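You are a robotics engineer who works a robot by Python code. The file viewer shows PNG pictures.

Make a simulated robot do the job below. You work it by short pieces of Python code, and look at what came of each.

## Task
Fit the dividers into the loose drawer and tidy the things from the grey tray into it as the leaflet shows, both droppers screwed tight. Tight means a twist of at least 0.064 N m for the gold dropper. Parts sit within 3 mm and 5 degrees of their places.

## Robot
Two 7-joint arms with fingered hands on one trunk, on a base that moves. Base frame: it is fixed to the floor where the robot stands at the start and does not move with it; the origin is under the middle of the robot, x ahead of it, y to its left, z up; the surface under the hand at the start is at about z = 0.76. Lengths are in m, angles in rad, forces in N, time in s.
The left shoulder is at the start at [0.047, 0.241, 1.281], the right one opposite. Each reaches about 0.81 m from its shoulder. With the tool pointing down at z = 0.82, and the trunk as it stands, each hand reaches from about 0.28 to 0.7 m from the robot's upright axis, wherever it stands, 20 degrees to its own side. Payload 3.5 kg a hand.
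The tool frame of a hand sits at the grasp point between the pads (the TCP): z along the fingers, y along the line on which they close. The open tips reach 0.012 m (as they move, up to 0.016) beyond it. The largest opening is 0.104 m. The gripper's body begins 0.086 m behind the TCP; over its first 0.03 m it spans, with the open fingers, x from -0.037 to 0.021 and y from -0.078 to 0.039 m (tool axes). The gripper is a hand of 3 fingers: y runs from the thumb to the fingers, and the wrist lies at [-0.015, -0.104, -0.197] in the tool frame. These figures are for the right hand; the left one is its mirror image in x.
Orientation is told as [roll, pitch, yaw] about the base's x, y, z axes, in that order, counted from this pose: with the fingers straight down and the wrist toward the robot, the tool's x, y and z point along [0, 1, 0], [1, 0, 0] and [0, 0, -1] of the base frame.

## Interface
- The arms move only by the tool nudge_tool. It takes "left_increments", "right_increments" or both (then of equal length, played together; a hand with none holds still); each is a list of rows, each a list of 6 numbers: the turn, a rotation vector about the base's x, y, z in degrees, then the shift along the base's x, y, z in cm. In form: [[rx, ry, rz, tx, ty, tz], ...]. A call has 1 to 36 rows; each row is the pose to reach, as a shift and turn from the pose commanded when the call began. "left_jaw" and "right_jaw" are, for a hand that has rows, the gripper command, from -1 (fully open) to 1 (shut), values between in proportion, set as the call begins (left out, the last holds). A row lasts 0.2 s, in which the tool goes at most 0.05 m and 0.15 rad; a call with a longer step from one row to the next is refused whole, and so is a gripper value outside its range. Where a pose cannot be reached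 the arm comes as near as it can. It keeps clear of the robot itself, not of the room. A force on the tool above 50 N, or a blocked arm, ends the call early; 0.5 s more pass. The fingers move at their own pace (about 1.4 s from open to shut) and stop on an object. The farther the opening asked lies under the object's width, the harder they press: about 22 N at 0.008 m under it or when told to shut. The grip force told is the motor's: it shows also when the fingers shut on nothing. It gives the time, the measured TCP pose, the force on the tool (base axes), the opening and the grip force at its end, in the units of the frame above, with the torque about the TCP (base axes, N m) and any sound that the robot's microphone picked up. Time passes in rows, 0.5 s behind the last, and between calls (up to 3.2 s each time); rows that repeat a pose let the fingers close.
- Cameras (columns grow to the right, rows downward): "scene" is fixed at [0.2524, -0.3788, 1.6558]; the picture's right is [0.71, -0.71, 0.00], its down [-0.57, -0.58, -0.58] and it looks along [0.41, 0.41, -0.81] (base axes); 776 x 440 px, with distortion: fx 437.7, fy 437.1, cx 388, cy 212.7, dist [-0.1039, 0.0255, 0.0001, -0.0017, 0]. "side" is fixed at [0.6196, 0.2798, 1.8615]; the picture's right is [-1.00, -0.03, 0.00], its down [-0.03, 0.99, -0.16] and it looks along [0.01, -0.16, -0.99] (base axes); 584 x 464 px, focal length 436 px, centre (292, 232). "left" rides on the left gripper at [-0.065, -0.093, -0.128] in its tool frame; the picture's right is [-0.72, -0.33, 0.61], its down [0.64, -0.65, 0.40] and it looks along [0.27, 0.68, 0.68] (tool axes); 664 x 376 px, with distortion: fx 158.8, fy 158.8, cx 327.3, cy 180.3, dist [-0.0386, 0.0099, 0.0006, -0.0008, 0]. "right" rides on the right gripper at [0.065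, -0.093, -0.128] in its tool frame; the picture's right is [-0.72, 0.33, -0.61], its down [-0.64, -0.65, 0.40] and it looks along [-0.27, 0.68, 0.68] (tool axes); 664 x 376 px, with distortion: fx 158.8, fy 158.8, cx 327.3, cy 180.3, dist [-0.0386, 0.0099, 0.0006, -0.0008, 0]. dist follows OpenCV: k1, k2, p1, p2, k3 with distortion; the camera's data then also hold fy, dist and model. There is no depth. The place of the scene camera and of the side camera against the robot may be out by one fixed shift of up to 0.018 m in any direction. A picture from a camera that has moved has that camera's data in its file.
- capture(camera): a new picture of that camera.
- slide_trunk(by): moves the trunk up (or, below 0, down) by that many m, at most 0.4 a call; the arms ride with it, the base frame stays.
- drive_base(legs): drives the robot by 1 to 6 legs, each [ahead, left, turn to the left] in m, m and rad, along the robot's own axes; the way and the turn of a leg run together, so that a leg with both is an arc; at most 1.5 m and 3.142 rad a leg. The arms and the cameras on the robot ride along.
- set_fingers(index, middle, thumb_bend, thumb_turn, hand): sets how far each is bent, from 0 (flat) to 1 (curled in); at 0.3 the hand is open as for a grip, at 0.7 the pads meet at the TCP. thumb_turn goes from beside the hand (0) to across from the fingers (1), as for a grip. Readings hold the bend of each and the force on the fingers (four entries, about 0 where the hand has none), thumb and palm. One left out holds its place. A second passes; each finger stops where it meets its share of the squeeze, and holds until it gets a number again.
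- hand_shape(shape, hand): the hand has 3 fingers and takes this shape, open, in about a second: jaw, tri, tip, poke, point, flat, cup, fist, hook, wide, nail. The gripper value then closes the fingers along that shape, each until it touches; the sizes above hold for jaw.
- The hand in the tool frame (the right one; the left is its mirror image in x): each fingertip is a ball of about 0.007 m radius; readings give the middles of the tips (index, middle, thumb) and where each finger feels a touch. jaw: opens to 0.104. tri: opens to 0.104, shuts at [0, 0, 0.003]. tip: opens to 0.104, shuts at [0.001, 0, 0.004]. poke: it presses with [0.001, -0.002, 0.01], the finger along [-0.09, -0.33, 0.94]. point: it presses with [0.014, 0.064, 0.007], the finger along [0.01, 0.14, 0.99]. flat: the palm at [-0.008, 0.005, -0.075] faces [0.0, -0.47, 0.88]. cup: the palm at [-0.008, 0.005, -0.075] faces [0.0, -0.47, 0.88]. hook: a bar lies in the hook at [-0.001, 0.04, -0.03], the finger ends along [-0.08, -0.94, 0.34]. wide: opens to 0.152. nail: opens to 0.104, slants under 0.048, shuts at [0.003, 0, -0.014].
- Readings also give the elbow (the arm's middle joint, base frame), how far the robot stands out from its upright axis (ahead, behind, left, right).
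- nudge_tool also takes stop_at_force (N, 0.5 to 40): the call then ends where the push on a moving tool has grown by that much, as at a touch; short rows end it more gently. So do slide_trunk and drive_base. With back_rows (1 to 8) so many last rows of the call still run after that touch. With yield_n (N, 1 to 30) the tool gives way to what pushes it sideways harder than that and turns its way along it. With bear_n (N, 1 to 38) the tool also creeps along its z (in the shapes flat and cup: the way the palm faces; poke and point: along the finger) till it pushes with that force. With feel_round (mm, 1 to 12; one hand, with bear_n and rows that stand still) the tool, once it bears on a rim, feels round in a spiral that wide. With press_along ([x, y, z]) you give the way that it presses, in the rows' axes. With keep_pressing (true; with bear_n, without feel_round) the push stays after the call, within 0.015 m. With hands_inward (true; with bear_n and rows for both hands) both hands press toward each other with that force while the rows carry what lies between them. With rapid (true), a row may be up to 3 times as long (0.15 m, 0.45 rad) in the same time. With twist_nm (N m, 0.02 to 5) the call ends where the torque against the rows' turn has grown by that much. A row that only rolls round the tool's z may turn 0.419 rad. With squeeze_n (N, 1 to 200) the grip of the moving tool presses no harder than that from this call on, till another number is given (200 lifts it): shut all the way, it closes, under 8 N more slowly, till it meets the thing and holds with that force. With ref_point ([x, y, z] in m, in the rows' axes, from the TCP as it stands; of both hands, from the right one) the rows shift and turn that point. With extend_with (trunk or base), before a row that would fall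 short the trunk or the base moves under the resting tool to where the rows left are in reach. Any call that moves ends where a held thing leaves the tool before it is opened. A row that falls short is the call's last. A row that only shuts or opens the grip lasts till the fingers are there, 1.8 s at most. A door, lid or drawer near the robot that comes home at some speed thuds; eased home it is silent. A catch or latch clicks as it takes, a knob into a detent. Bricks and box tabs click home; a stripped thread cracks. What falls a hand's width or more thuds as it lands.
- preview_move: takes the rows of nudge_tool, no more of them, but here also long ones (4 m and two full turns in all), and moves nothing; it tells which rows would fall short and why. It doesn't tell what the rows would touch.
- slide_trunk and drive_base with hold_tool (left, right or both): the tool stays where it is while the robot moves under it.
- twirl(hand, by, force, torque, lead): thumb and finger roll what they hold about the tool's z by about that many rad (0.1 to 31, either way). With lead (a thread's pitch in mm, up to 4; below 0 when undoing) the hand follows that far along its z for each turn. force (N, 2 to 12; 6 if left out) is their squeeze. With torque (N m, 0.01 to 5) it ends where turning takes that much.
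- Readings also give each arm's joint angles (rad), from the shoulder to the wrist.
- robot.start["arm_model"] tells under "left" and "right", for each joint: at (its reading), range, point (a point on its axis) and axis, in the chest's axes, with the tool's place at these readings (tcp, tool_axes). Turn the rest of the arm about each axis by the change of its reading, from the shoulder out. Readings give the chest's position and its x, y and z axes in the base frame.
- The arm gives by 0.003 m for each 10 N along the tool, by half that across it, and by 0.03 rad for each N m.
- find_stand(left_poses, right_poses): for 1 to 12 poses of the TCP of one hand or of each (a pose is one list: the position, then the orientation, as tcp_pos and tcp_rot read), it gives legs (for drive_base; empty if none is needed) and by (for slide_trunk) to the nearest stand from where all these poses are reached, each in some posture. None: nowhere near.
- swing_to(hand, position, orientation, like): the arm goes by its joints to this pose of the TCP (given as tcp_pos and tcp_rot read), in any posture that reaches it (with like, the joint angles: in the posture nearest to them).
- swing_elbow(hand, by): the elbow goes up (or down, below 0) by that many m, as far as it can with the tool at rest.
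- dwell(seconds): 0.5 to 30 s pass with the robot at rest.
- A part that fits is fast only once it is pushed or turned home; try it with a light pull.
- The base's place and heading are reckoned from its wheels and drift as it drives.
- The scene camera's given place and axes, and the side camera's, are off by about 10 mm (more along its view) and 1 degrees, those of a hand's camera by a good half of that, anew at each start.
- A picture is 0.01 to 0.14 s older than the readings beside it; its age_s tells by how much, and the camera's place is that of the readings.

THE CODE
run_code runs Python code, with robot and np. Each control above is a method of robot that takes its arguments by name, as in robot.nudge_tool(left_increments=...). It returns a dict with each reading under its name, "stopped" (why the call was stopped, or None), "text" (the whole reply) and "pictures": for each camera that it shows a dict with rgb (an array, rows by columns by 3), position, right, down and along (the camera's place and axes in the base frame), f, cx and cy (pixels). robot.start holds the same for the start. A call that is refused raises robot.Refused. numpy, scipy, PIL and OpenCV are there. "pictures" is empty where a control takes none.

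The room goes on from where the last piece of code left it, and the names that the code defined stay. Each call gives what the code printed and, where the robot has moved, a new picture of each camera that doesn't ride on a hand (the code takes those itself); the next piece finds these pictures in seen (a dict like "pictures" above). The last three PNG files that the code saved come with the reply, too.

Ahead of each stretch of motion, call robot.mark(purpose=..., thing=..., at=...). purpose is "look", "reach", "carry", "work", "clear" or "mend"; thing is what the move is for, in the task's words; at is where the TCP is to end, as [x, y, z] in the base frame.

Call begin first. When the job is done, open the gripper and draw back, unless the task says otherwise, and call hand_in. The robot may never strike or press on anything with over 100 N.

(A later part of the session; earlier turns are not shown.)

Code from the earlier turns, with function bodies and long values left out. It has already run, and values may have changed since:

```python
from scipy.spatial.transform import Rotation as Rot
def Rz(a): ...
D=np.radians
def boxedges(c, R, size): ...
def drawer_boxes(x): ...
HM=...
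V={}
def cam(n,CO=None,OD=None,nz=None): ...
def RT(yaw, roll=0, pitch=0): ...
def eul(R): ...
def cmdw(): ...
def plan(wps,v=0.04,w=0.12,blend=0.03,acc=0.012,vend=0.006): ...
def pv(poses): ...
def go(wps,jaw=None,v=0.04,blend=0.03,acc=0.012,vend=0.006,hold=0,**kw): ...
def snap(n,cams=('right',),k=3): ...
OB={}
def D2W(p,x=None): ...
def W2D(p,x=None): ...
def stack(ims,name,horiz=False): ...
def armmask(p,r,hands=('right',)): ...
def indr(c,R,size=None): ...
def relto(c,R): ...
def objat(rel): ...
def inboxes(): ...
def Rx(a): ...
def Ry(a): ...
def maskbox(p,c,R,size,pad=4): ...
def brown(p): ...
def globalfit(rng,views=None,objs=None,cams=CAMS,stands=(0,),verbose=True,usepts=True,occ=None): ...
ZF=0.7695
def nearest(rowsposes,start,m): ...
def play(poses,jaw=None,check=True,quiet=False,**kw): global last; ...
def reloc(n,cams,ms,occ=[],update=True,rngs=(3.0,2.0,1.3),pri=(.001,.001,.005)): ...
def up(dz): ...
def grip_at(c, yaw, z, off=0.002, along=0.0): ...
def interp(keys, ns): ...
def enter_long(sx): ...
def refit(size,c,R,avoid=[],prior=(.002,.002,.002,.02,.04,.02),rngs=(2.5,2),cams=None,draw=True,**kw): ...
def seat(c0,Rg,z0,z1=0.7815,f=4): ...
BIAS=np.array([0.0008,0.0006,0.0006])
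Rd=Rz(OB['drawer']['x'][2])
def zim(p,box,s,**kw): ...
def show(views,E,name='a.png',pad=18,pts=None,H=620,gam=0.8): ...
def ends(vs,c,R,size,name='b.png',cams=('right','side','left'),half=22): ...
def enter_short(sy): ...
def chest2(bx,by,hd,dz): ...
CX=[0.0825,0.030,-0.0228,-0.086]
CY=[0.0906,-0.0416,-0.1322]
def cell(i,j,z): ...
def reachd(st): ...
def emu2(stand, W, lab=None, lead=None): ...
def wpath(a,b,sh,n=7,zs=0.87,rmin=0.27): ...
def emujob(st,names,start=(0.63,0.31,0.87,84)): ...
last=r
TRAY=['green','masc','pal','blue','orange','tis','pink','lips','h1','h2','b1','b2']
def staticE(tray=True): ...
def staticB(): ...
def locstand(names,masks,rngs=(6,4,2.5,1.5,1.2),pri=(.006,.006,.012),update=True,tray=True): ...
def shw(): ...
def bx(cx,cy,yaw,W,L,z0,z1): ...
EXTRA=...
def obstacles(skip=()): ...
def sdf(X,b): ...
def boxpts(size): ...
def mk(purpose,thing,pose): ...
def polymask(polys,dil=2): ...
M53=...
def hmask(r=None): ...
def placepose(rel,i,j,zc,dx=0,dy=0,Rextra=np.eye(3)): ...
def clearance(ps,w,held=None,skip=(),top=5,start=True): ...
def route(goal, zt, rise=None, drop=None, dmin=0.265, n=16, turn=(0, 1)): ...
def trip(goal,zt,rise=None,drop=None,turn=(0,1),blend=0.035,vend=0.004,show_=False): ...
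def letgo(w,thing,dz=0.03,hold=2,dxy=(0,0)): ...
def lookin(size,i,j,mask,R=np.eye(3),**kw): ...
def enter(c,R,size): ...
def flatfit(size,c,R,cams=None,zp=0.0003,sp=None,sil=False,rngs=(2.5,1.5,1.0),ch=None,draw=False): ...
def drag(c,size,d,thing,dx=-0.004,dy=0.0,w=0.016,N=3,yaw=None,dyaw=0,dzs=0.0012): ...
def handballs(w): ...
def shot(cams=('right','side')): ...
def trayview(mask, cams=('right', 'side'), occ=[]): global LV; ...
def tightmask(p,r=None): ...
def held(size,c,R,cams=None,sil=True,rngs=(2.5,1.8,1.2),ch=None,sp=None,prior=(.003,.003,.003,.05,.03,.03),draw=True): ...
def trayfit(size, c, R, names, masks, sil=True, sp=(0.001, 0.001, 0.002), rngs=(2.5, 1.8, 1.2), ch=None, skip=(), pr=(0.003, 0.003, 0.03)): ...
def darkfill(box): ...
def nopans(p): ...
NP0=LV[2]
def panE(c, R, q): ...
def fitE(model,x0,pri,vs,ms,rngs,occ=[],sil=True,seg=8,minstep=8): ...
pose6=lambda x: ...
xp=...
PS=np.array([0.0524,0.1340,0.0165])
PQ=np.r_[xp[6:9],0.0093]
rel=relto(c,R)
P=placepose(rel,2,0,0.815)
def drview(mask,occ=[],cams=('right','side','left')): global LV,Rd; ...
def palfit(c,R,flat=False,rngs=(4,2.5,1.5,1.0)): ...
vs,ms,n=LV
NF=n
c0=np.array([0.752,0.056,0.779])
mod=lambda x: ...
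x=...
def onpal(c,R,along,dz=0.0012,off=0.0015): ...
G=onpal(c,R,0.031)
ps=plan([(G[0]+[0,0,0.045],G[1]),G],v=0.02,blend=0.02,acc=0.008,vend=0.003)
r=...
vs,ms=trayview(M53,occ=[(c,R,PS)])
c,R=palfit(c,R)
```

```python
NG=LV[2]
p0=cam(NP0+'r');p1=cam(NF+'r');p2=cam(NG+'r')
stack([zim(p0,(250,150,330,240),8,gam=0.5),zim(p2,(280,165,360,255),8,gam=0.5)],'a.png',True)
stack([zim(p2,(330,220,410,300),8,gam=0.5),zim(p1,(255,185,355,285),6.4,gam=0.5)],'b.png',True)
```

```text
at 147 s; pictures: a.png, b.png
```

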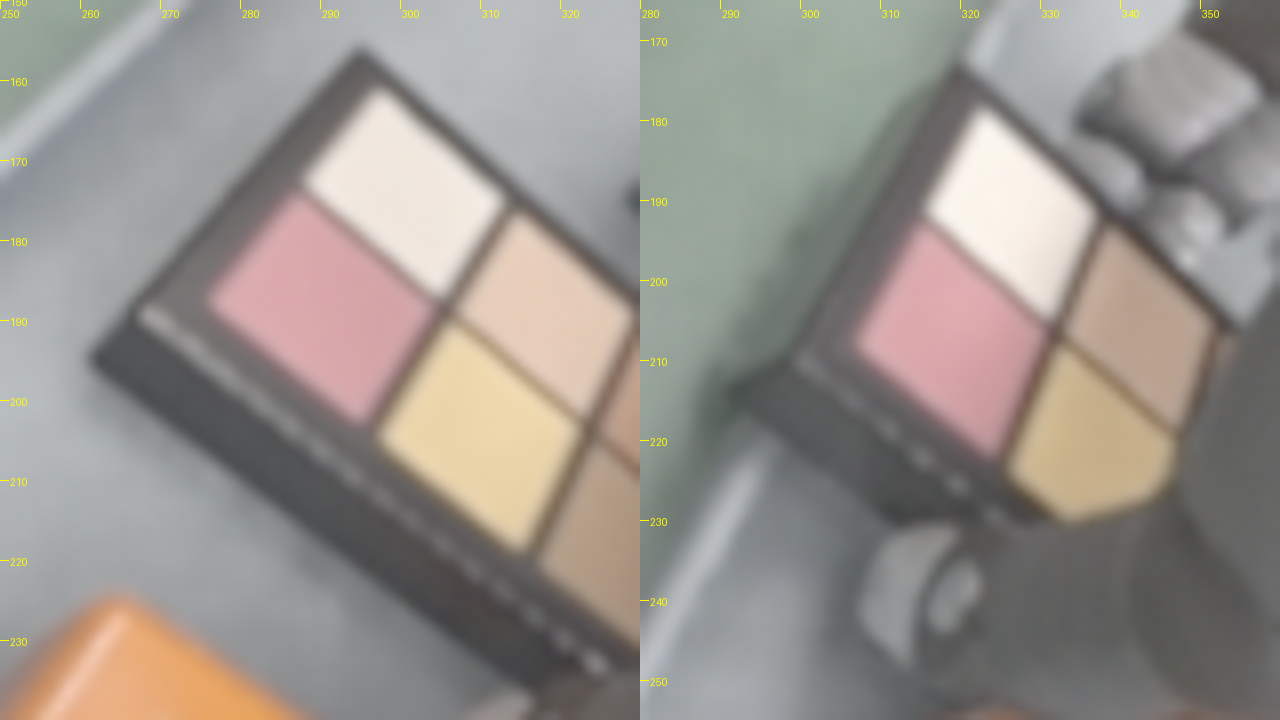

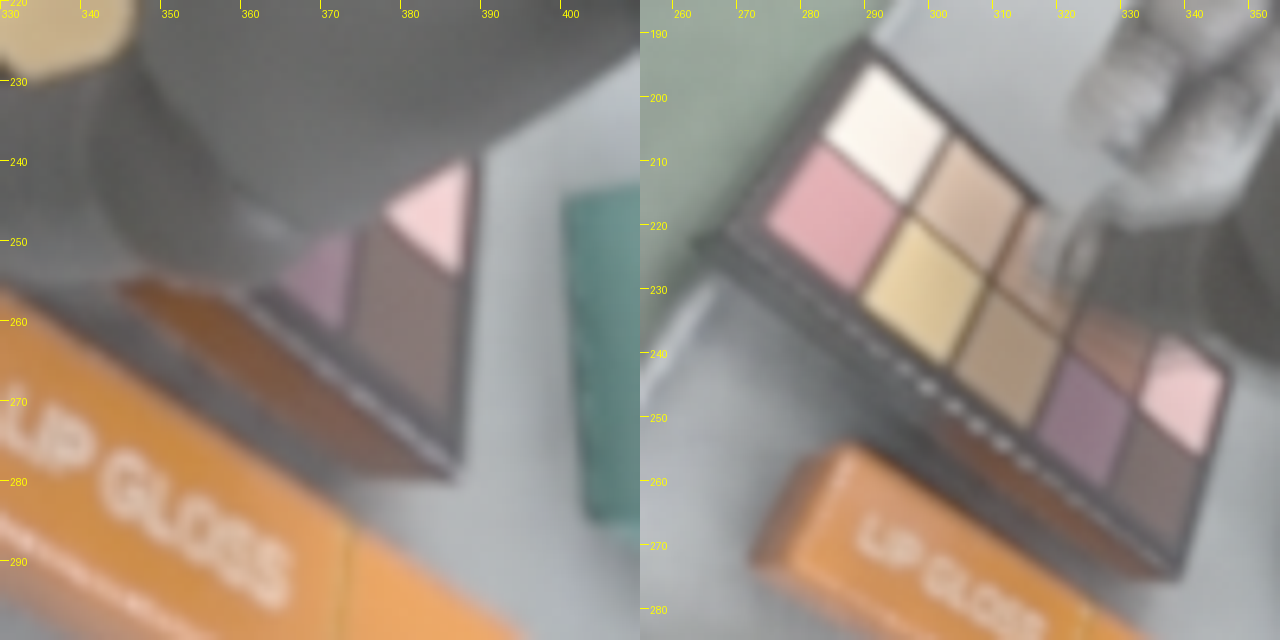

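```python
rel=relto(c,R);p,Q=cmdw()
d=np.array([0.010,0.004,0.0035])
ps=[(p+d*[0.2,0.2,0.8],Q),(p+d*[0.7,0.7,1],Q)]+[(p+d,Q)]*3
r=play(ps)
c,R=objat(rel);vs,ms=trayview(M53,occ=[(c,R,PS)]);c,R=palfit(c,R)
print((c*1000).round(1),(rel[0]*1000).round(1),(relto(c,R)[0]*1000).round(1))
stack([zim(p2,(280,165,400,290),6,gam=0.6),zim(vs['right'],(280,165,400,290),6,gam=0.6)],'b.png',True)
```

```text
t 148.1 stop None | W [0.7567 0.0907 0.788 ] rot [ 4.13 -0.06  1.08] F [0.9, 1.0, -0.6] [-0.1, -0.25, -0.87] M [0.05, -0.01, 0.01] w 0.0488 g 8.2
   tips [[0.0054, 0.031, 0.0035], [-0.0108, 0.0313, 0.0044], [0.0013, -0.0338, 0.0024]] ff [5.0, 3.1, 0.0, 0.1, 8.0, 0.0] touch [[0.0059, 0.0259, 0.0033], [-0.0112, 0.026, 0.0047], [0.0004, -0.0282, 0.003]]
   elbow [0.62, -0.1749, 1.1364] q [0.934, 1.178, -1.587, 1.963, 0.237, -1.073, 1.899]
   rows 5 err mm [ 0.2 -0.7  0. ] deg [-0.27 -0.06  0.18]
odo [0.16 1.26 1.76] sd [0.53 0.53 0.84] nz [ 2.2 -1.4 -0.1 -0.7  0.5  0.2] [(381, 0.2)]
  fit {'right': (20, 0.08), 'side': (7, 0.16)} sd [ 0.7  0.5  0.7  6.3 16.6  8.9]
  in drawer: c mm [  96.5 -285.4  786.6] tilt x,y / yaw [5.66 0.27 1.08] 
[754.5  60.7 786.6] [-30.9  -2.2  -1.9] [-30.6  -2.6  -1. ]
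at 148 s; pictures: scene, side, a.png, b.png
```

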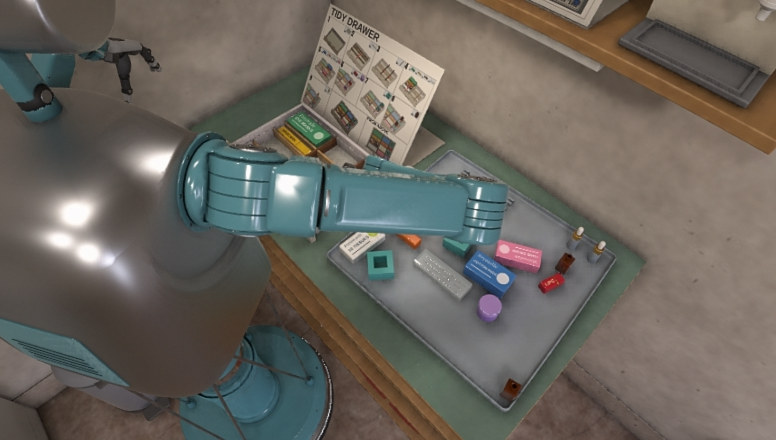

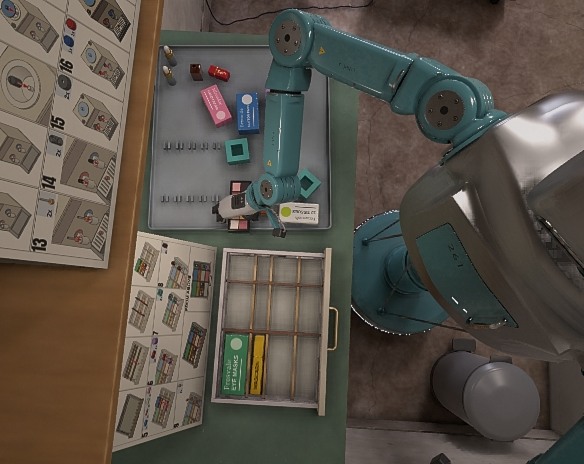

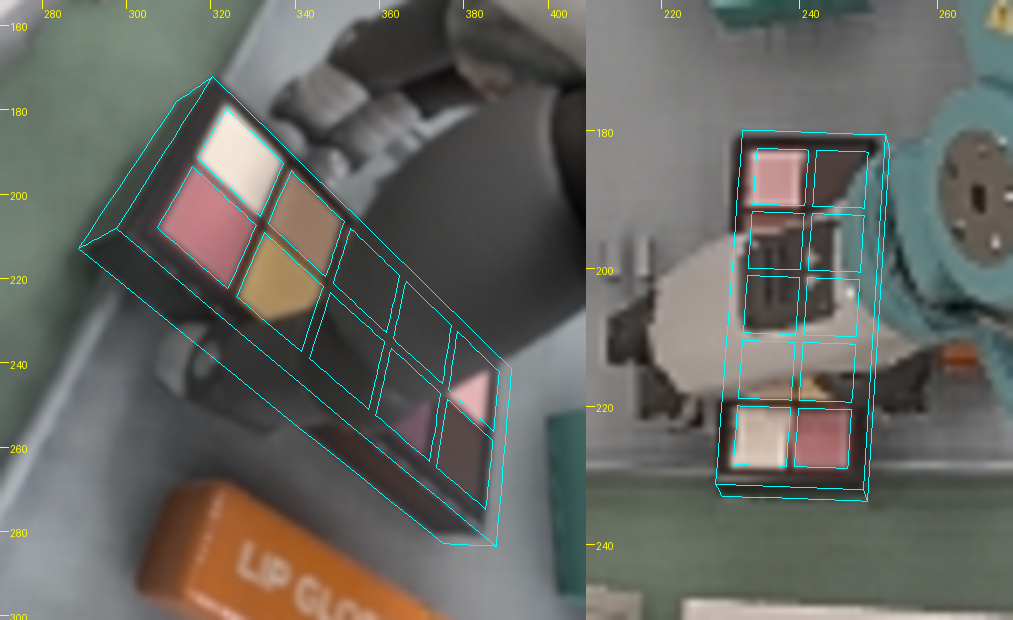

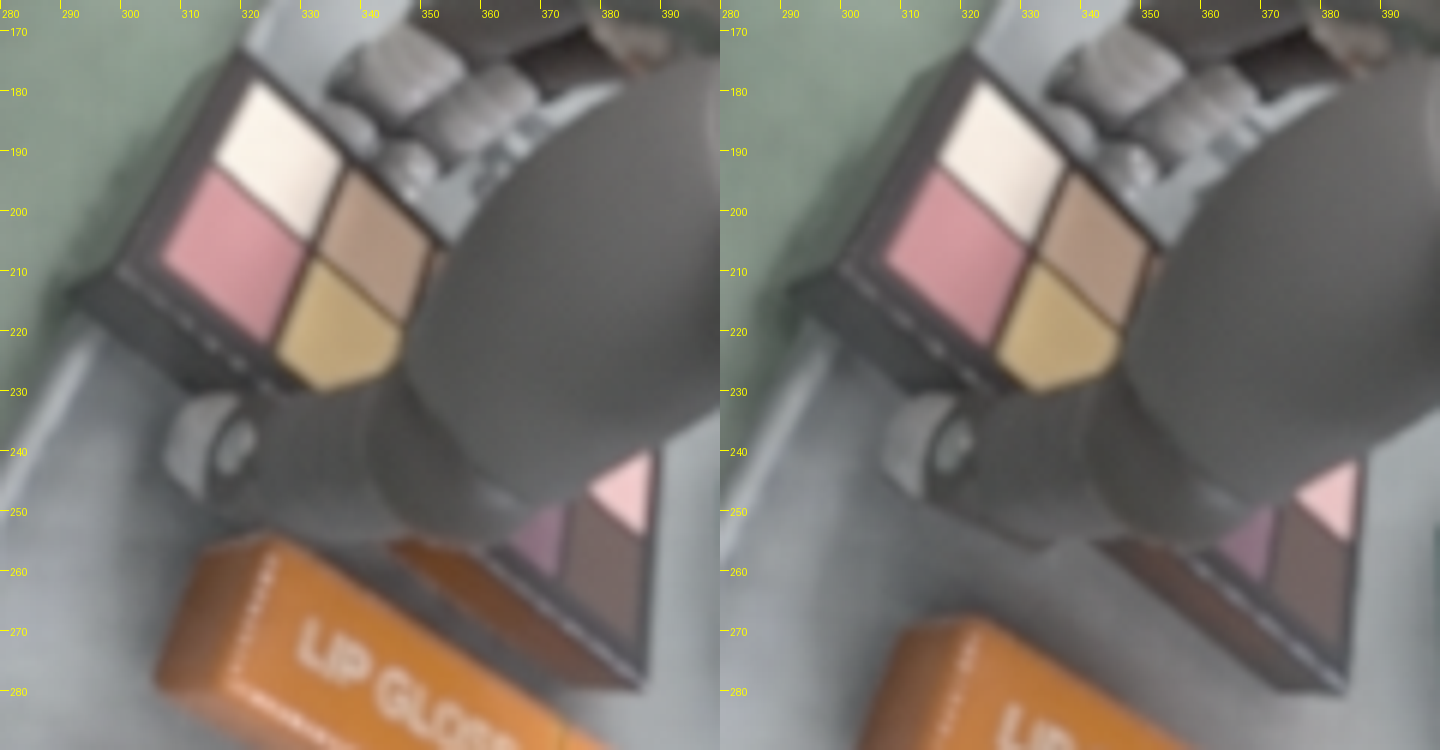

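```python
NH=LV[2]
vs0={k:cam(k) for k in['g6_side','g6_r','g7_r',NP0+'r','v33_side']};ms0={'g6_r':M53|HM['right'],'g7_r':M53,NP0+'r':M53|HM['right']}
mod=lambda x:panE(*pose6(x),np.r_[x[6:9],0.008])
xq=fitE(mod,[0.7578,0.0275,0.775,0,0,D(1.7),0.022,0.025,0.0025],[.003,.003,.002,.001,.001,.03,.002,.001,.001],vs0,ms0,(2.0,1.3,1.0),sil=False,seg=6)
print(xq[:3]*1000,np.degrees(xq[3:6]),xq[6:]*1000)
for k in vs0:
    x=fitE(mod,xq,[.003,.003,1e-5,1e-5,1e-5,.03,.002,.001,.001],{k:vs0[k]},ms0,(1.3,1.0),sil=False,seg=6);print(k,(x[:3]*1000).round(1),np.degrees(x[5]).round(2),(x[6:]*1000).round(2))
show({k:vs0[k] for k in['g6_side',NP0+'r']},mod(xq)+boxedges(*pose6(xq),[0.0524,0.134,0.0158]),pad=10,H=760)
```

```text
fit {'g6_side': (39, 0.29), 'g6_r': (48, 0.26), 'g7_r': (50, 0.26), 'v34_r': (29, 0.34), 'v33_side': (39, 0.27)} sd [0.2 0.1 0.1 1.  1.  4.1 0.2 0.1 0.2]
[757.2066  27.4849 776.3948] [0.0032 0.0025 2.3076] [22.1653 24.6207  3.3609]
  fit {'g6_side': (39, 0.13)} sd [0.3 0.3 0.  0.  0.  7.8 0.4 0.2 0.4]
g6_side [758.1  27.9 776.4] 1.82 [22.34 24.85  3.73]
  fit {'g6_r': (47, 0.16)} sd [0.4 0.2 0.  0.  0.  9.1 0.5 0.2 0.4]
g6_r [756.6  27.7 776.4] 1.94 [22.36 24.96  4.06]
  fit {'g7_r': (48, 0.18)} sd [0.4 0.2 0.  0.  0.  9.2 0.5 0.2 0.4]
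g7_r [756.6  27.6 776.4] 1.99 [22.1  24.96  4.01]
  fit {'v34_r': (35, 0.07)} sd [0.2 0.2 0.  0.  0.  5.5 0.3 0.1 0.2]
v34_r [756.6  27.1 776.4] 1.78 [23.16 24.68  2.97]
  fit {'v33_side': (39, 0.14)} sd [0.3 0.3 0.  0.  0.  7.8 0.4 0.2 0.4]
v33_side [758.1  27.9 776.4] 1.79 [22.35 24.85  3.72]
at 148 s; pictures: a.png
```

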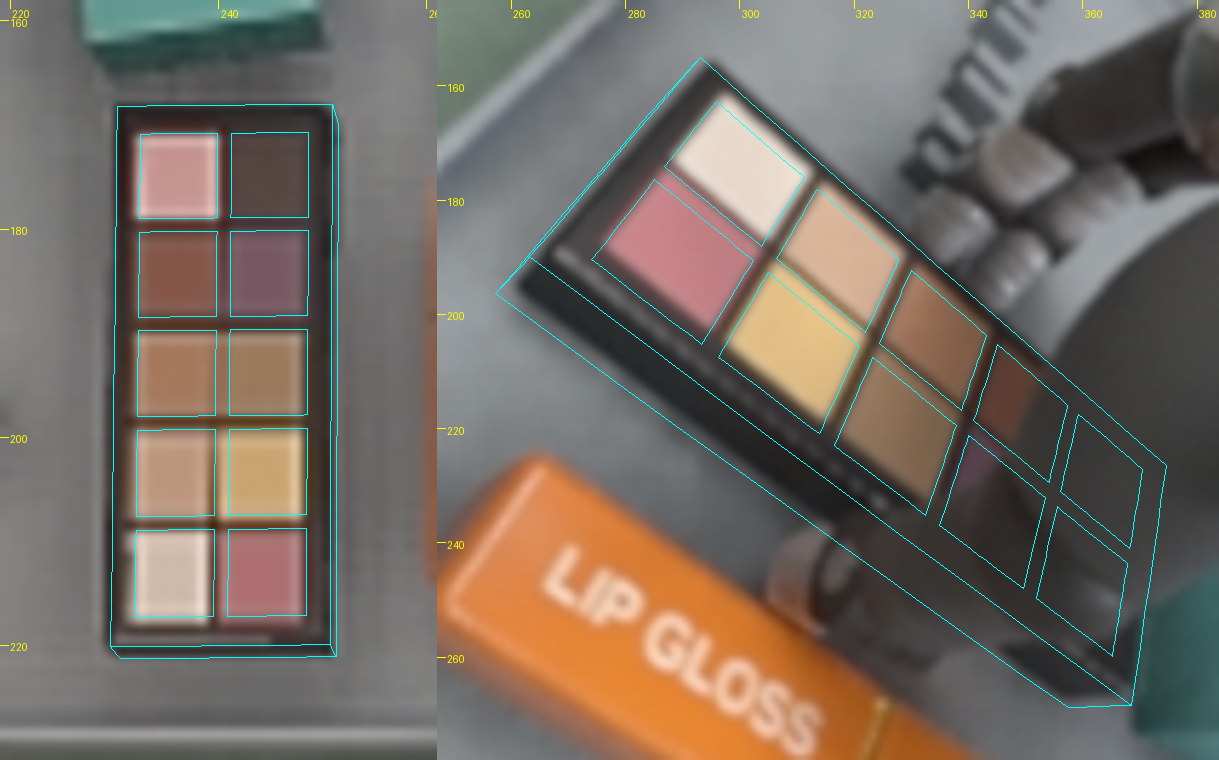

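```python
PQ=np.array([0.0220,0.0248,0.0026,0.0085]);PS=np.array([0.0524,0.134,0.016])
c,R=palfit(c,R,rngs=(2.5,1.5,1.0));print((c*1000).round(1),np.degrees(Rot.from_matrix(R).as_euler('xyz')))
yw=0.3;cr=np.array([c[0]+0.0005,c[1]-0.0003,0.7803]);Rr=Rz(D(yw))@Rx(4.4)
G=onpal(cr,Rr,0.0008,dz=0.0012,off=0.0012);print(G[0])
p,Q=cmdw();EXTRA['palnow']=(cr,Rr,PS)
r=play([(p-[0,0,0.003],Q)])
ps=[(p-[0,0,0.003],Q)]+plan([G],v=0.012,acc=0.006,vend=0.004)
clearance(ps,0.061)
r=play(ps,jaw=0.061)
vs,ms=trayview(M53|HM['right'],occ=[(cr,Rr,PS)]);c,R=palfit(cr,Rr);print((c*1000).round(1),np.degrees(Rot.from_matrix(R).as_euler('xyz')),(relto(c,R)[0]*1000).round(1))
```

```text
fit {'right': (21, 0.11), 'side': (7, 0.11)} sd [ 0.6  0.4  0.6  6.  16.4  7.1]
  in drawer: c mm [  97.1 -286.2  786.3] tilt x,y / yaw [6.08 0.61 1.22] 
[755.1  59.9 786.3] [ 6.076   0.6076 -0.2271]
[0.756  0.0597 0.781 ]
t 148.6 stop None | W [0.7584 0.0909 0.7854] rot [ 4.13 -0.06  1.08] F [0.4, 0.3, 0.2]  M [-0.01, -0.04, 0.02] w 0.0488 g 7.4
   tips [[0.0054, 0.031, 0.0035], [-0.0108, 0.0313, 0.0044], [0.0013, -0.0338, 0.0024]] ff [4.9, 3.1, 0.1, 0.0, 8.1, 0.1] touch [[0.0063, 0.026, 0.0042], [-0.011, 0.0263, 0.0037], [0.0012, -0.0276, 0.0029]]
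   elbow [0.6177, -0.1765, 1.133] q [0.929, 1.173, -1.587, 1.953, 0.23, -1.07, 1.902]
   rows 1 err mm [ 1.9 -0.5  0.4] deg [-0.27 -0.06  0.18]
  clearance [('hand/tray', 0.8, 5), ('hand/palnow', 2.6, 1), ('hand/orange', 4.9, 5), ('hand/rimL', 11.3, 1), ('hand/tis', 51.4, 5), ('hand/leaflet', 54.2, 1)]
t 150.8 stop None | W [0.7569 0.059  0.7803] rot [ 4.18 -0.06  0.62] F [0.2, -0.4, -0.3]  M [0.0, 0.01, -0.01] w 0.0613 g 0.1
   tips [[0.0056, 0.0375, 0.004], [-0.0109, 0.0378, 0.0036], [0.0001, -0.039, 0.003]] ff [0.0, 0.0, 0.1, 0.0, 0.1, 0.0] touch [None, None, None]
   elbow [0.608, -0.1939, 1.1406] q [0.887, 1.248, -1.59, 1.96, 0.192, -1.0, 1.929]
   rows 5 err mm [ 0.9 -0.7 -0.7] deg [-0.22 -0.06  0.32]
odo [0.26 1.83 1.85] sd [0.53 0.55 0.86] nz [ 1.2 -0.4  0.3 -0.6  1.3  0.6] [(134, 0.16)]
  fit {'right': (31, 0.12), 'side': (18, 0.24)} sd [ 0.5  0.3  0.6 14.2 11.1 10. ]
  in drawer: c mm [  97.8 -285.2  783.4] tilt x,y / yaw [ 5.48 -0.13  1.98] 
[755.8  60.9 783.4] [ 5.479  -0.1276  0.5334] [ 1.3 -0.2 -2.3]
at 151 s; pictures: scene, side, a.png
```

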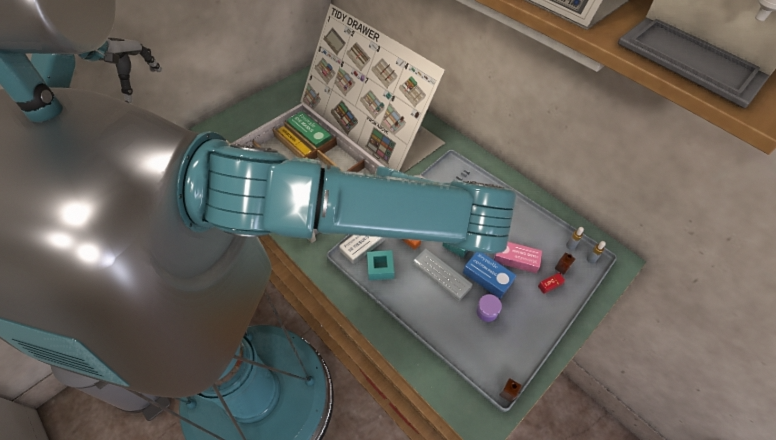

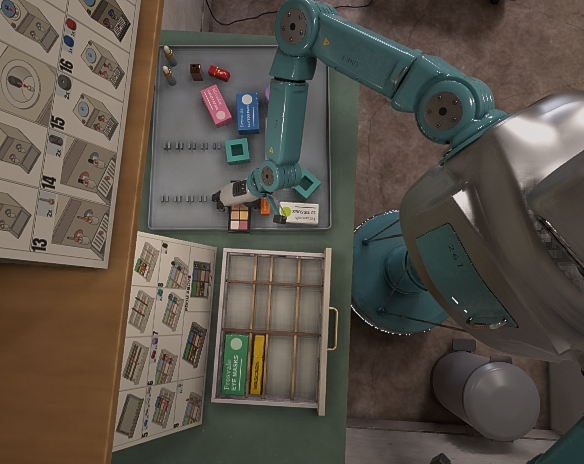

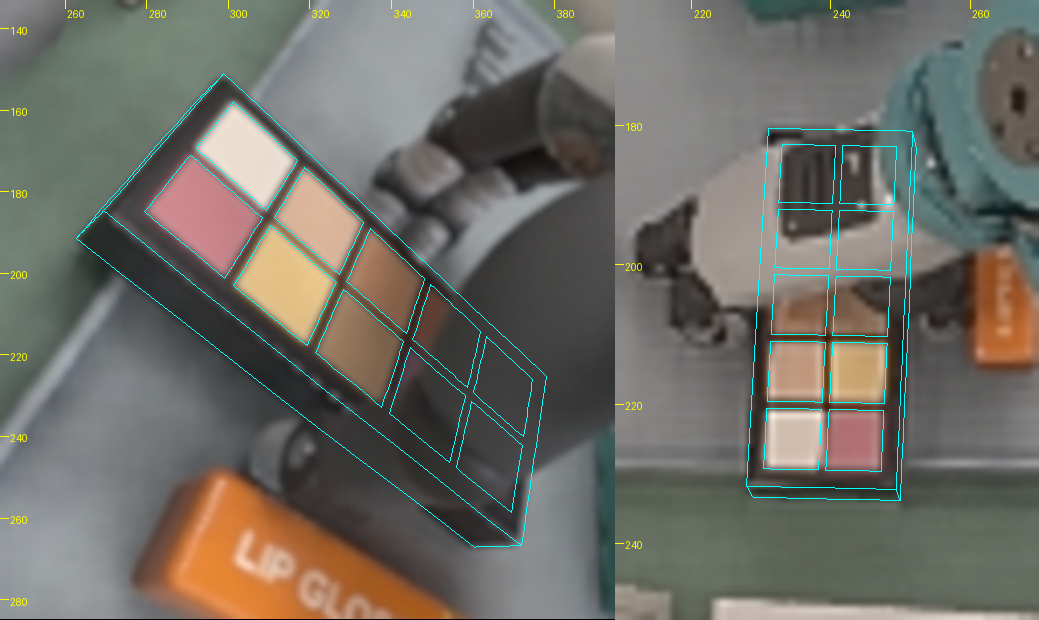

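```python
p,Q=cmdw();G=(p+[0,0.0005,0.0018],Q)
r=play([G]*3,jaw=0.0,squeeze_n=10)
vs,ms=trayview(M53,occ=[(c,R,PS)]);c,R=palfit(c,R,rngs=(2.5,1.5,1));rel=relto(c,R);print((rel[0]*1000).round(1));pa=vs['right']
r=go([(G[0]+[0,0,0.018],Q)],v=0.008,acc=0.004,vend=0.004,hold=2)
c,R=objat(rel);vs,ms=trayview(M53,occ=[(c,R,PS)]);c,R=palfit(c,R);print((relto(c,R)[0]*1000).round(1))
stack([zim(pa,(250,140,400,290),5,gam=0.6),zim(vs['right'],(250,140,400,290),5,gam=0.6)],'b.png',True)
```

```text
t 151.9 stop None | W [0.7566 0.0593 0.7827] rot [4.18 0.06 0.62] F [1.1, -0.1, 0.2] [0.16, 0.06, -0.05] M [-0.01, 0.03, 0.01] w 0.0491 g 9.6
   tips [[0.0058, 0.031, 0.0045], [-0.0109, 0.0302, 0.0043], [-0.0004, -0.0341, 0.003]] ff [4.3, 2.4, 0.0, 0.0, 6.8, 0.0] touch [[0.0058, 0.0267, 0.0046], [-0.0114, 0.0269, 0.0043], [0.0006, -0.0277, 0.0025]]
   elbow [0.608, -0.1939, 1.1406] q [0.892, 1.25, -1.587, 1.963, 0.199, -1.004, 1.922]
   rows 3 err mm [ 0.6 -0.8 -0.1] deg [-0.22  0.06  0.32]
odo [-0.04  1.63  1.61] sd [0.54 0.54 0.86] nz [ 0.1 -0.  -0.3 -1.   1.   0.4] [(147, 0.12)]
  fit {'right': (33, 0.12), 'side': (18, 0.17)} sd [ 0.5  0.3  0.6 13.7 10.9  9.9]
  in drawer: c mm [  97.5 -285.1  783.4] tilt x,y / yaw [5.84 0.02 1.85] 
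[ 0.8 -0.5 -0.6]
t 153.2 stop None | W [0.7559 0.0613 0.8001] rot [4.18 0.06 0.62] F [0.2, -0.9, -0.5] [0.06, -0.22, -1.1] M [-0.06, 0.0, 0.01] w 0.0483 g 9.6
   tips [[0.0053, 0.0297, 0.0042], [-0.0109, 0.0302, 0.0043], [0.0, -0.0332, 0.0036]] ff [6.0, 3.9, 0.1, 0.0, 9.9, 0.1] touch [[0.0056, 0.0256, 0.0038], [-0.0109, 0.0254, 0.0041], [-0.0002, -0.0285, 0.0028]]
   elbow [0.6032, -0.1985, 1.1518] q [0.913, 1.285, -1.569, 2.016, 0.237, -1.028, 1.89]
   rows 6 err mm [-0.1  1.2 -0.7] deg [-0.22  0.06  0.32]
odo [0.  1.7 1.6] sd [0.54 0.53 0.85] nz [ 1.4  0.1 -0.3 -0.9  1.1  0.9] [(263, 0.11)]
  fit {'right': (34, 0.12), 'side': (17, 0.25)} sd [ 0.5  0.2  0.5 11.6 10.9  8.6]
  in drawer: c mm [  97.8 -284.9  801.5] tilt x,y / yaw [5.83 0.17 1.56] 
[ 1.  -0.2 -0.7]
at 153 s; pictures: scene, side, a.png, b.png
```

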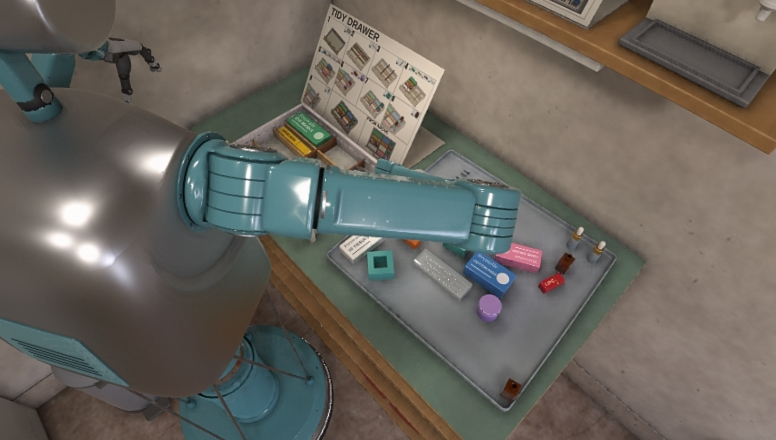

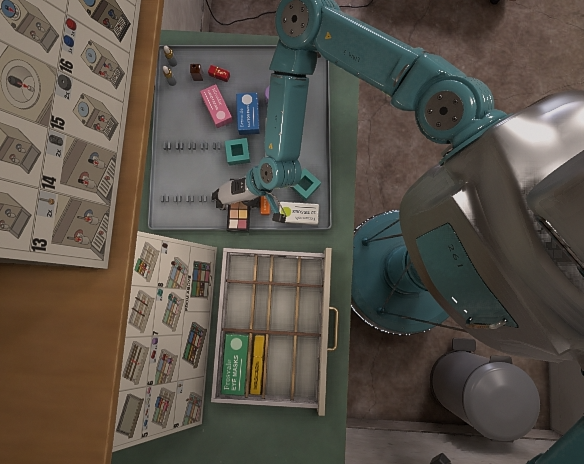

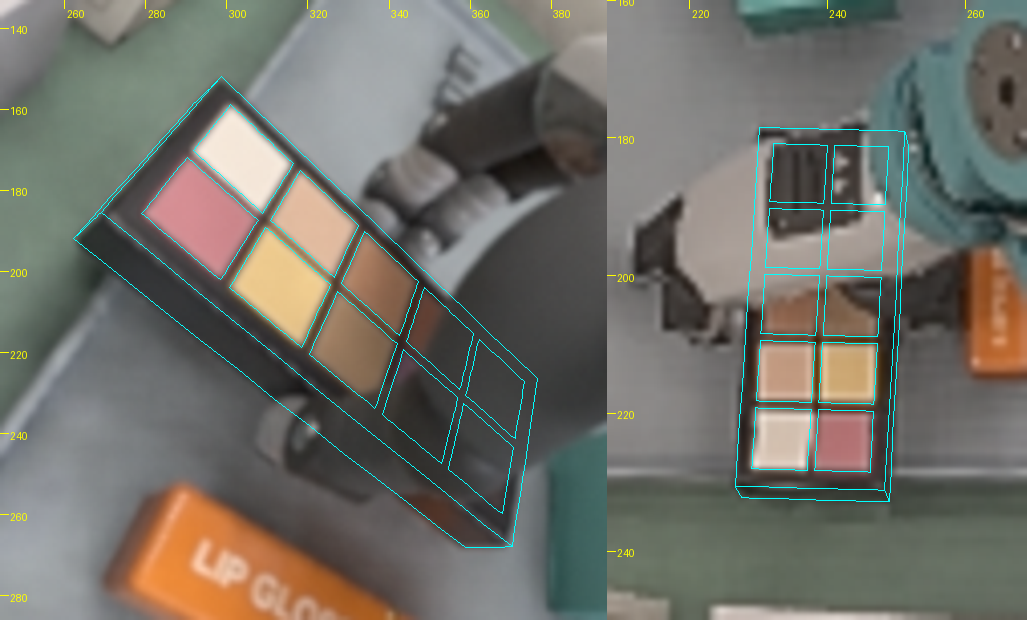

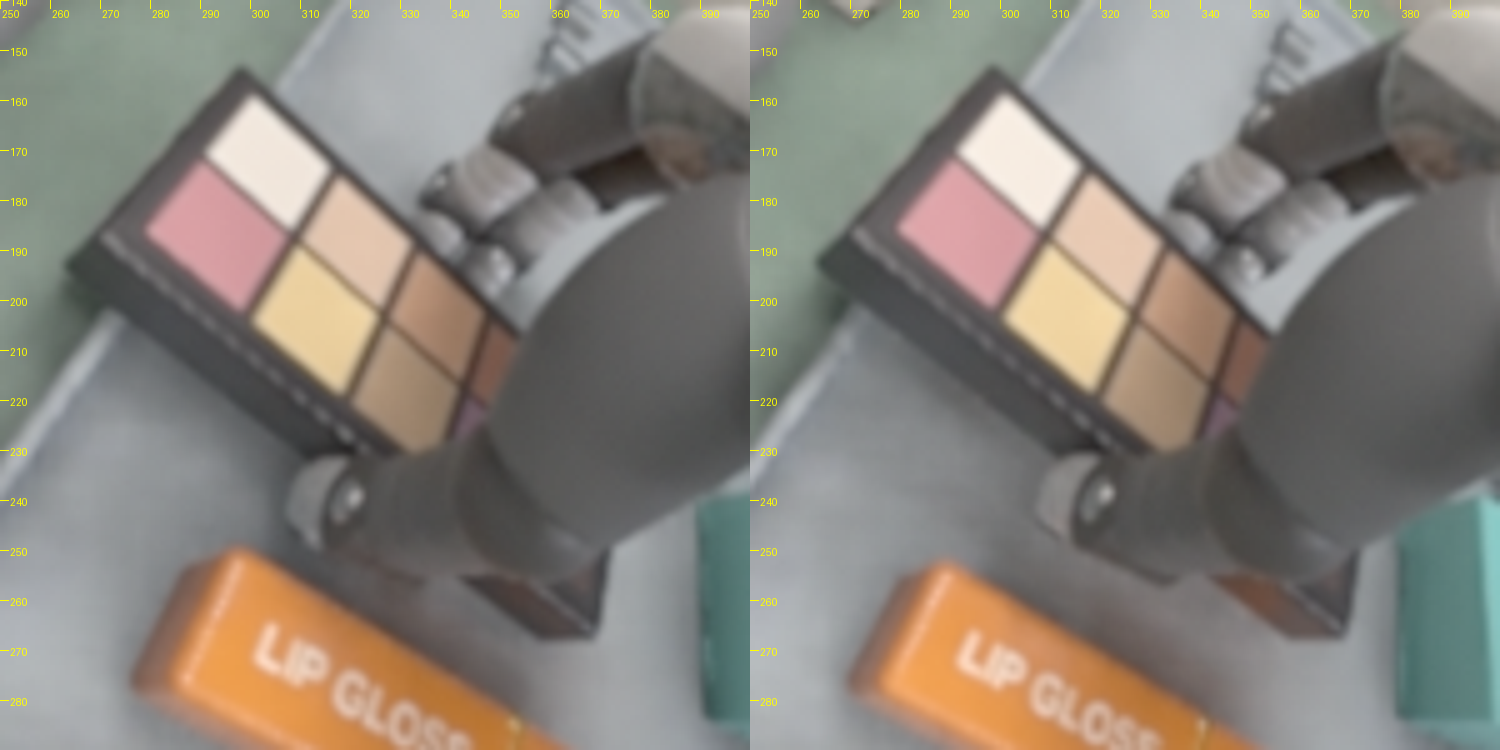

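```python
del EXTRA['palnow'];rel=relto(c,R)
def trip(goal,zt,rise=None,drop=None,turn=(0,1),blend=0.035,vend=0.004,show_=False,v=0.042,acc=0.011):
    for dm in(0.262,0.272,0.285,0.30):
        ps=plan(route(goal,zt,rise,drop,dm,turn=turn),v=v,w=0.135,blend=blend,vend=vend,acc=acc);t=pv(ps)
        if 'every row' in t: break
    print('  dmin',dm,'rows',len(ps),'xmax',max(p[0] for p,_ in ps).round(3),t[:200])
    if show_: print(np.array([np.r_[p*1000,eul(Q)[2]] for p,Q in ps]).round(0))
    return ps
P=placepose(rel,2,0,0.820)
ps=trip(P,0.847,rise=0.84,drop=0.84,vend=0.005,v=0.032,acc=0.008,blend=0.03)
clearance(ps,0.05,held=(rel,PS),top=6)
mk('carry','eyeshadow palette',placepose(rel,2,0,0.81))
r=play(ps)
c,R=objat(rel);vs,ms=drview(M53,[(c,R,PS)]);c,R=palfit(c,R)
```

```text
dmin 0.262 rows 18 xmax 0.756 every row is in reach
  clearance [('held/wall2', 9.3, 18), ('hand/in2', 10.8, 18), ('hand/in1', 10.9, 18), ('held/wall6', 14.0, 18), ('hand/orange', 14.4, 1), ('held/in1', 16.6, 18), ('held/leaflet', 49.3, 1)]
t 157.1 stop None | W [0.6463 0.4391 0.8199] rot [-1.49 -0.17 -1.04] F [-0.3, 0.0, 0.1]  M [0.0, 0.01, 0.0] w 0.0481 g 10.1
   tips [[0.0053, 0.0297, 0.0042], [-0.0109, 0.0302, 0.0043], [0.0, -0.0332, 0.0036]] ff [6.1, 3.9, 0.0, 0.1, 9.8, 0.0] touch [[0.0057, 0.0259, 0.004], [-0.0106, 0.0258, 0.0034], [0.0005, -0.0282, 0.0027]]
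   elbow [0.5821, 0.1606, 1.0728] q [1.119, -0.009, -1.527, 1.203, 0.412, -1.625, 1.861]
   rows 18 err mm [1.4 0.5 0.6] deg [-0.05 -0.02  0.2 ]
  drawer moved mm [0.02 0.07] deg -0.01 cam noise [-0.2 -0.1  0.7 -0.3  0.9 -0.1  0.6 -0.   0.3  0.   0.5  0. ]
  fit {'right': (34, 0.13), 'side': (12, 0.13)} sd [ 0.4  0.3  0.5 11.7 10.9  6.8]
  in drawer: c mm [-23.2  90.6 819.6] tilt x,y / yaw [ 0.25  0.38 -0.27]
at 157 s; pictures: scene, side, a.png
```

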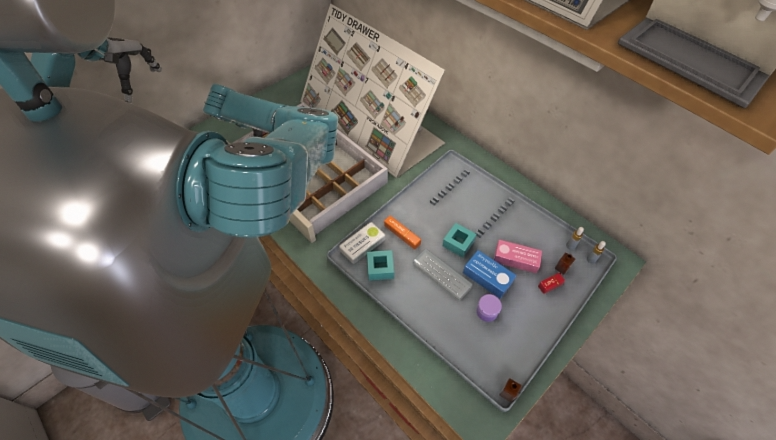

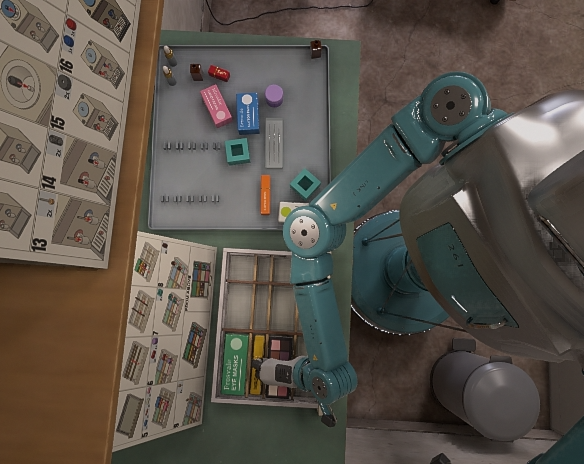

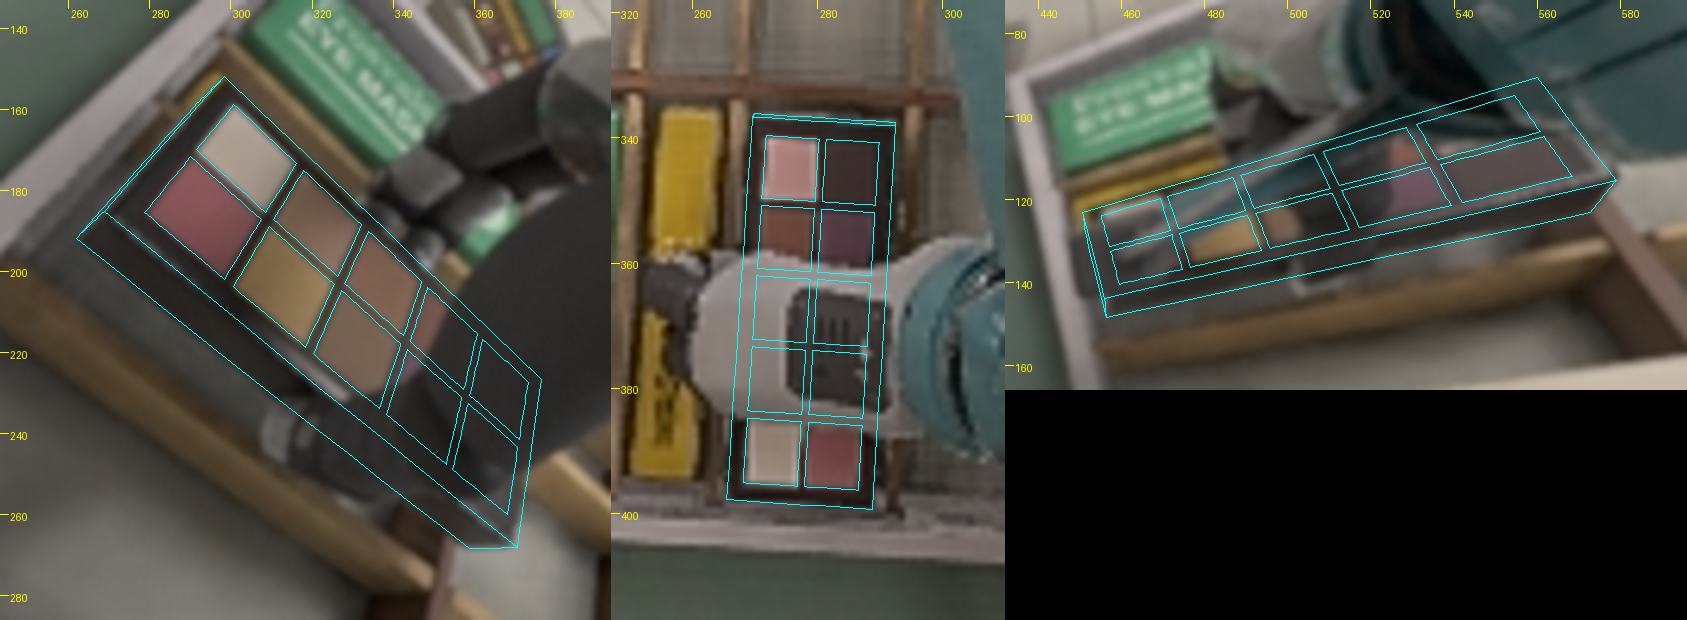

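```python
rel=relto(c,R)
P=placepose(rel,2,0,0.8106,Rextra=Rx(0.2)@Ry(0.2))
ps=plan([P],v=0.006,acc=0.004,vend=0.002);print(len(ps),P[0])
clearance(ps,0.06,held=(rel,PS))
r=play(ps)
c,R=objat(rel);vs,ms=drview(M53,[(c,R,PS)]);c,R=palfit(c,R,rngs=(2.5,1.5,1))
e=W2D(c)[:2]-[CX[2],CY[0]];print(e*1000)
if np.linalg.norm(e)<0.0012 and abs(r['right_wrist_force'][2])<2.5:
    r=letgo(0.059,'eyeshadow palette',dz=0.025)
    c=D2W(np.array([CX[2],CY[0],ZF+0.009]));vs,ms=drview(M53|HM['right'],[(c,Rd,PS)]);c,R=palfit(c,Rd,flat=True)
```

```text
3 [0.6453 0.4386 0.8103]
  clearance [('hand/in2', 1.7, 3), ('hand/in1', 2.1, 3), ('held/wall6', 6.4, 3), ('held/in1', 7.8, 3), ('held/in2', 7.9, 3), ('hand/leaflet', 131.6, 3)]
t 158.0 stop None | W [0.6448 0.4388 0.8105] rot [-1.38 -0.17 -1.04] F [0.3, 0.3, -0.2]  M [0.01, -0.03, 0.0] w 0.0483 g 10.3
   tips [[0.0053, 0.0297, 0.0042], [-0.0106, 0.03, 0.0039], [0.0003, -0.0335, 0.003]] ff [6.0, 4.2, 0.0, 0.0, 10.1, 0.1] touch [[0.0059, 0.0261, 0.0043], [-0.0117, 0.0263, 0.0046], [-0.0005, -0.0278, 0.0025]]
   elbow [0.5814, 0.1603, 1.0707] q [1.107, -0.014, -1.532, 1.178, 0.401, -1.602, 1.862]
   rows 3 err mm [-0.5  0.2  0.2] deg [ 0.11  0.15 -0.07]
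  drawer moved mm [ 0.06 -0.08] deg -0.0 cam noise [ 0.2 -0.2  0.7 -0.9  1.5 -0.3  0.6  0.   0.3 -0.   0.5  0. ]
  fit {'right': (34, 0.15), 'side': (14, 0.11)} sd [ 0.4  0.2  0.5 11.6 11.   6.7]
  in drawer: c mm [-22.9  90.6 811.4] tilt x,y / yaw [-0.68  0.26  0.32] 
[-0.1338 -0.0424]
t 160.3 stop None | W [0.6454 0.4381 0.8356] rot [-1.38 -0.46 -0.87] F [-0.7, 0.4, -0.5]  M [-0.01, -0.02, 0.01] w 0.0586 g 0.1
   tips [[0.0058, 0.0351, 0.0035], [-0.0115, 0.0373, 0.0041], [0.0003, -0.0385, 0.0036]] ff [0.0, 0.0, 0.0, 0.0, 0.1, 0.0] touch [None, None, None]
   elbow [0.5859, 0.1578, 1.0762] q [1.134, 0.005, -1.506, 1.251, 0.415, -1.669, 1.847]
   rows 5 err mm [ 0.1 -0.5  0.3] deg [ 0.11 -0.13  0.1 ]
  drawer moved mm [-0.08  0.01] deg 0.04 cam noise [-0.3 -0.4  0.3  0.3  0.6 -0.   0.7  1.1  0.5 -0.4  0.6 -0.5]
  fit {'right': (36, 0.13), 'side': (14, 0.15), 'left': (19, 0.39)} sd [0.3 0.2 0.5 2.  2.  3.8]
  in drawer: c mm [-25.7  90.5 778.5] tilt x,y / yaw [-0.01  0.   -1.44]
at 160 s; pictures: scene, side, a.png
```

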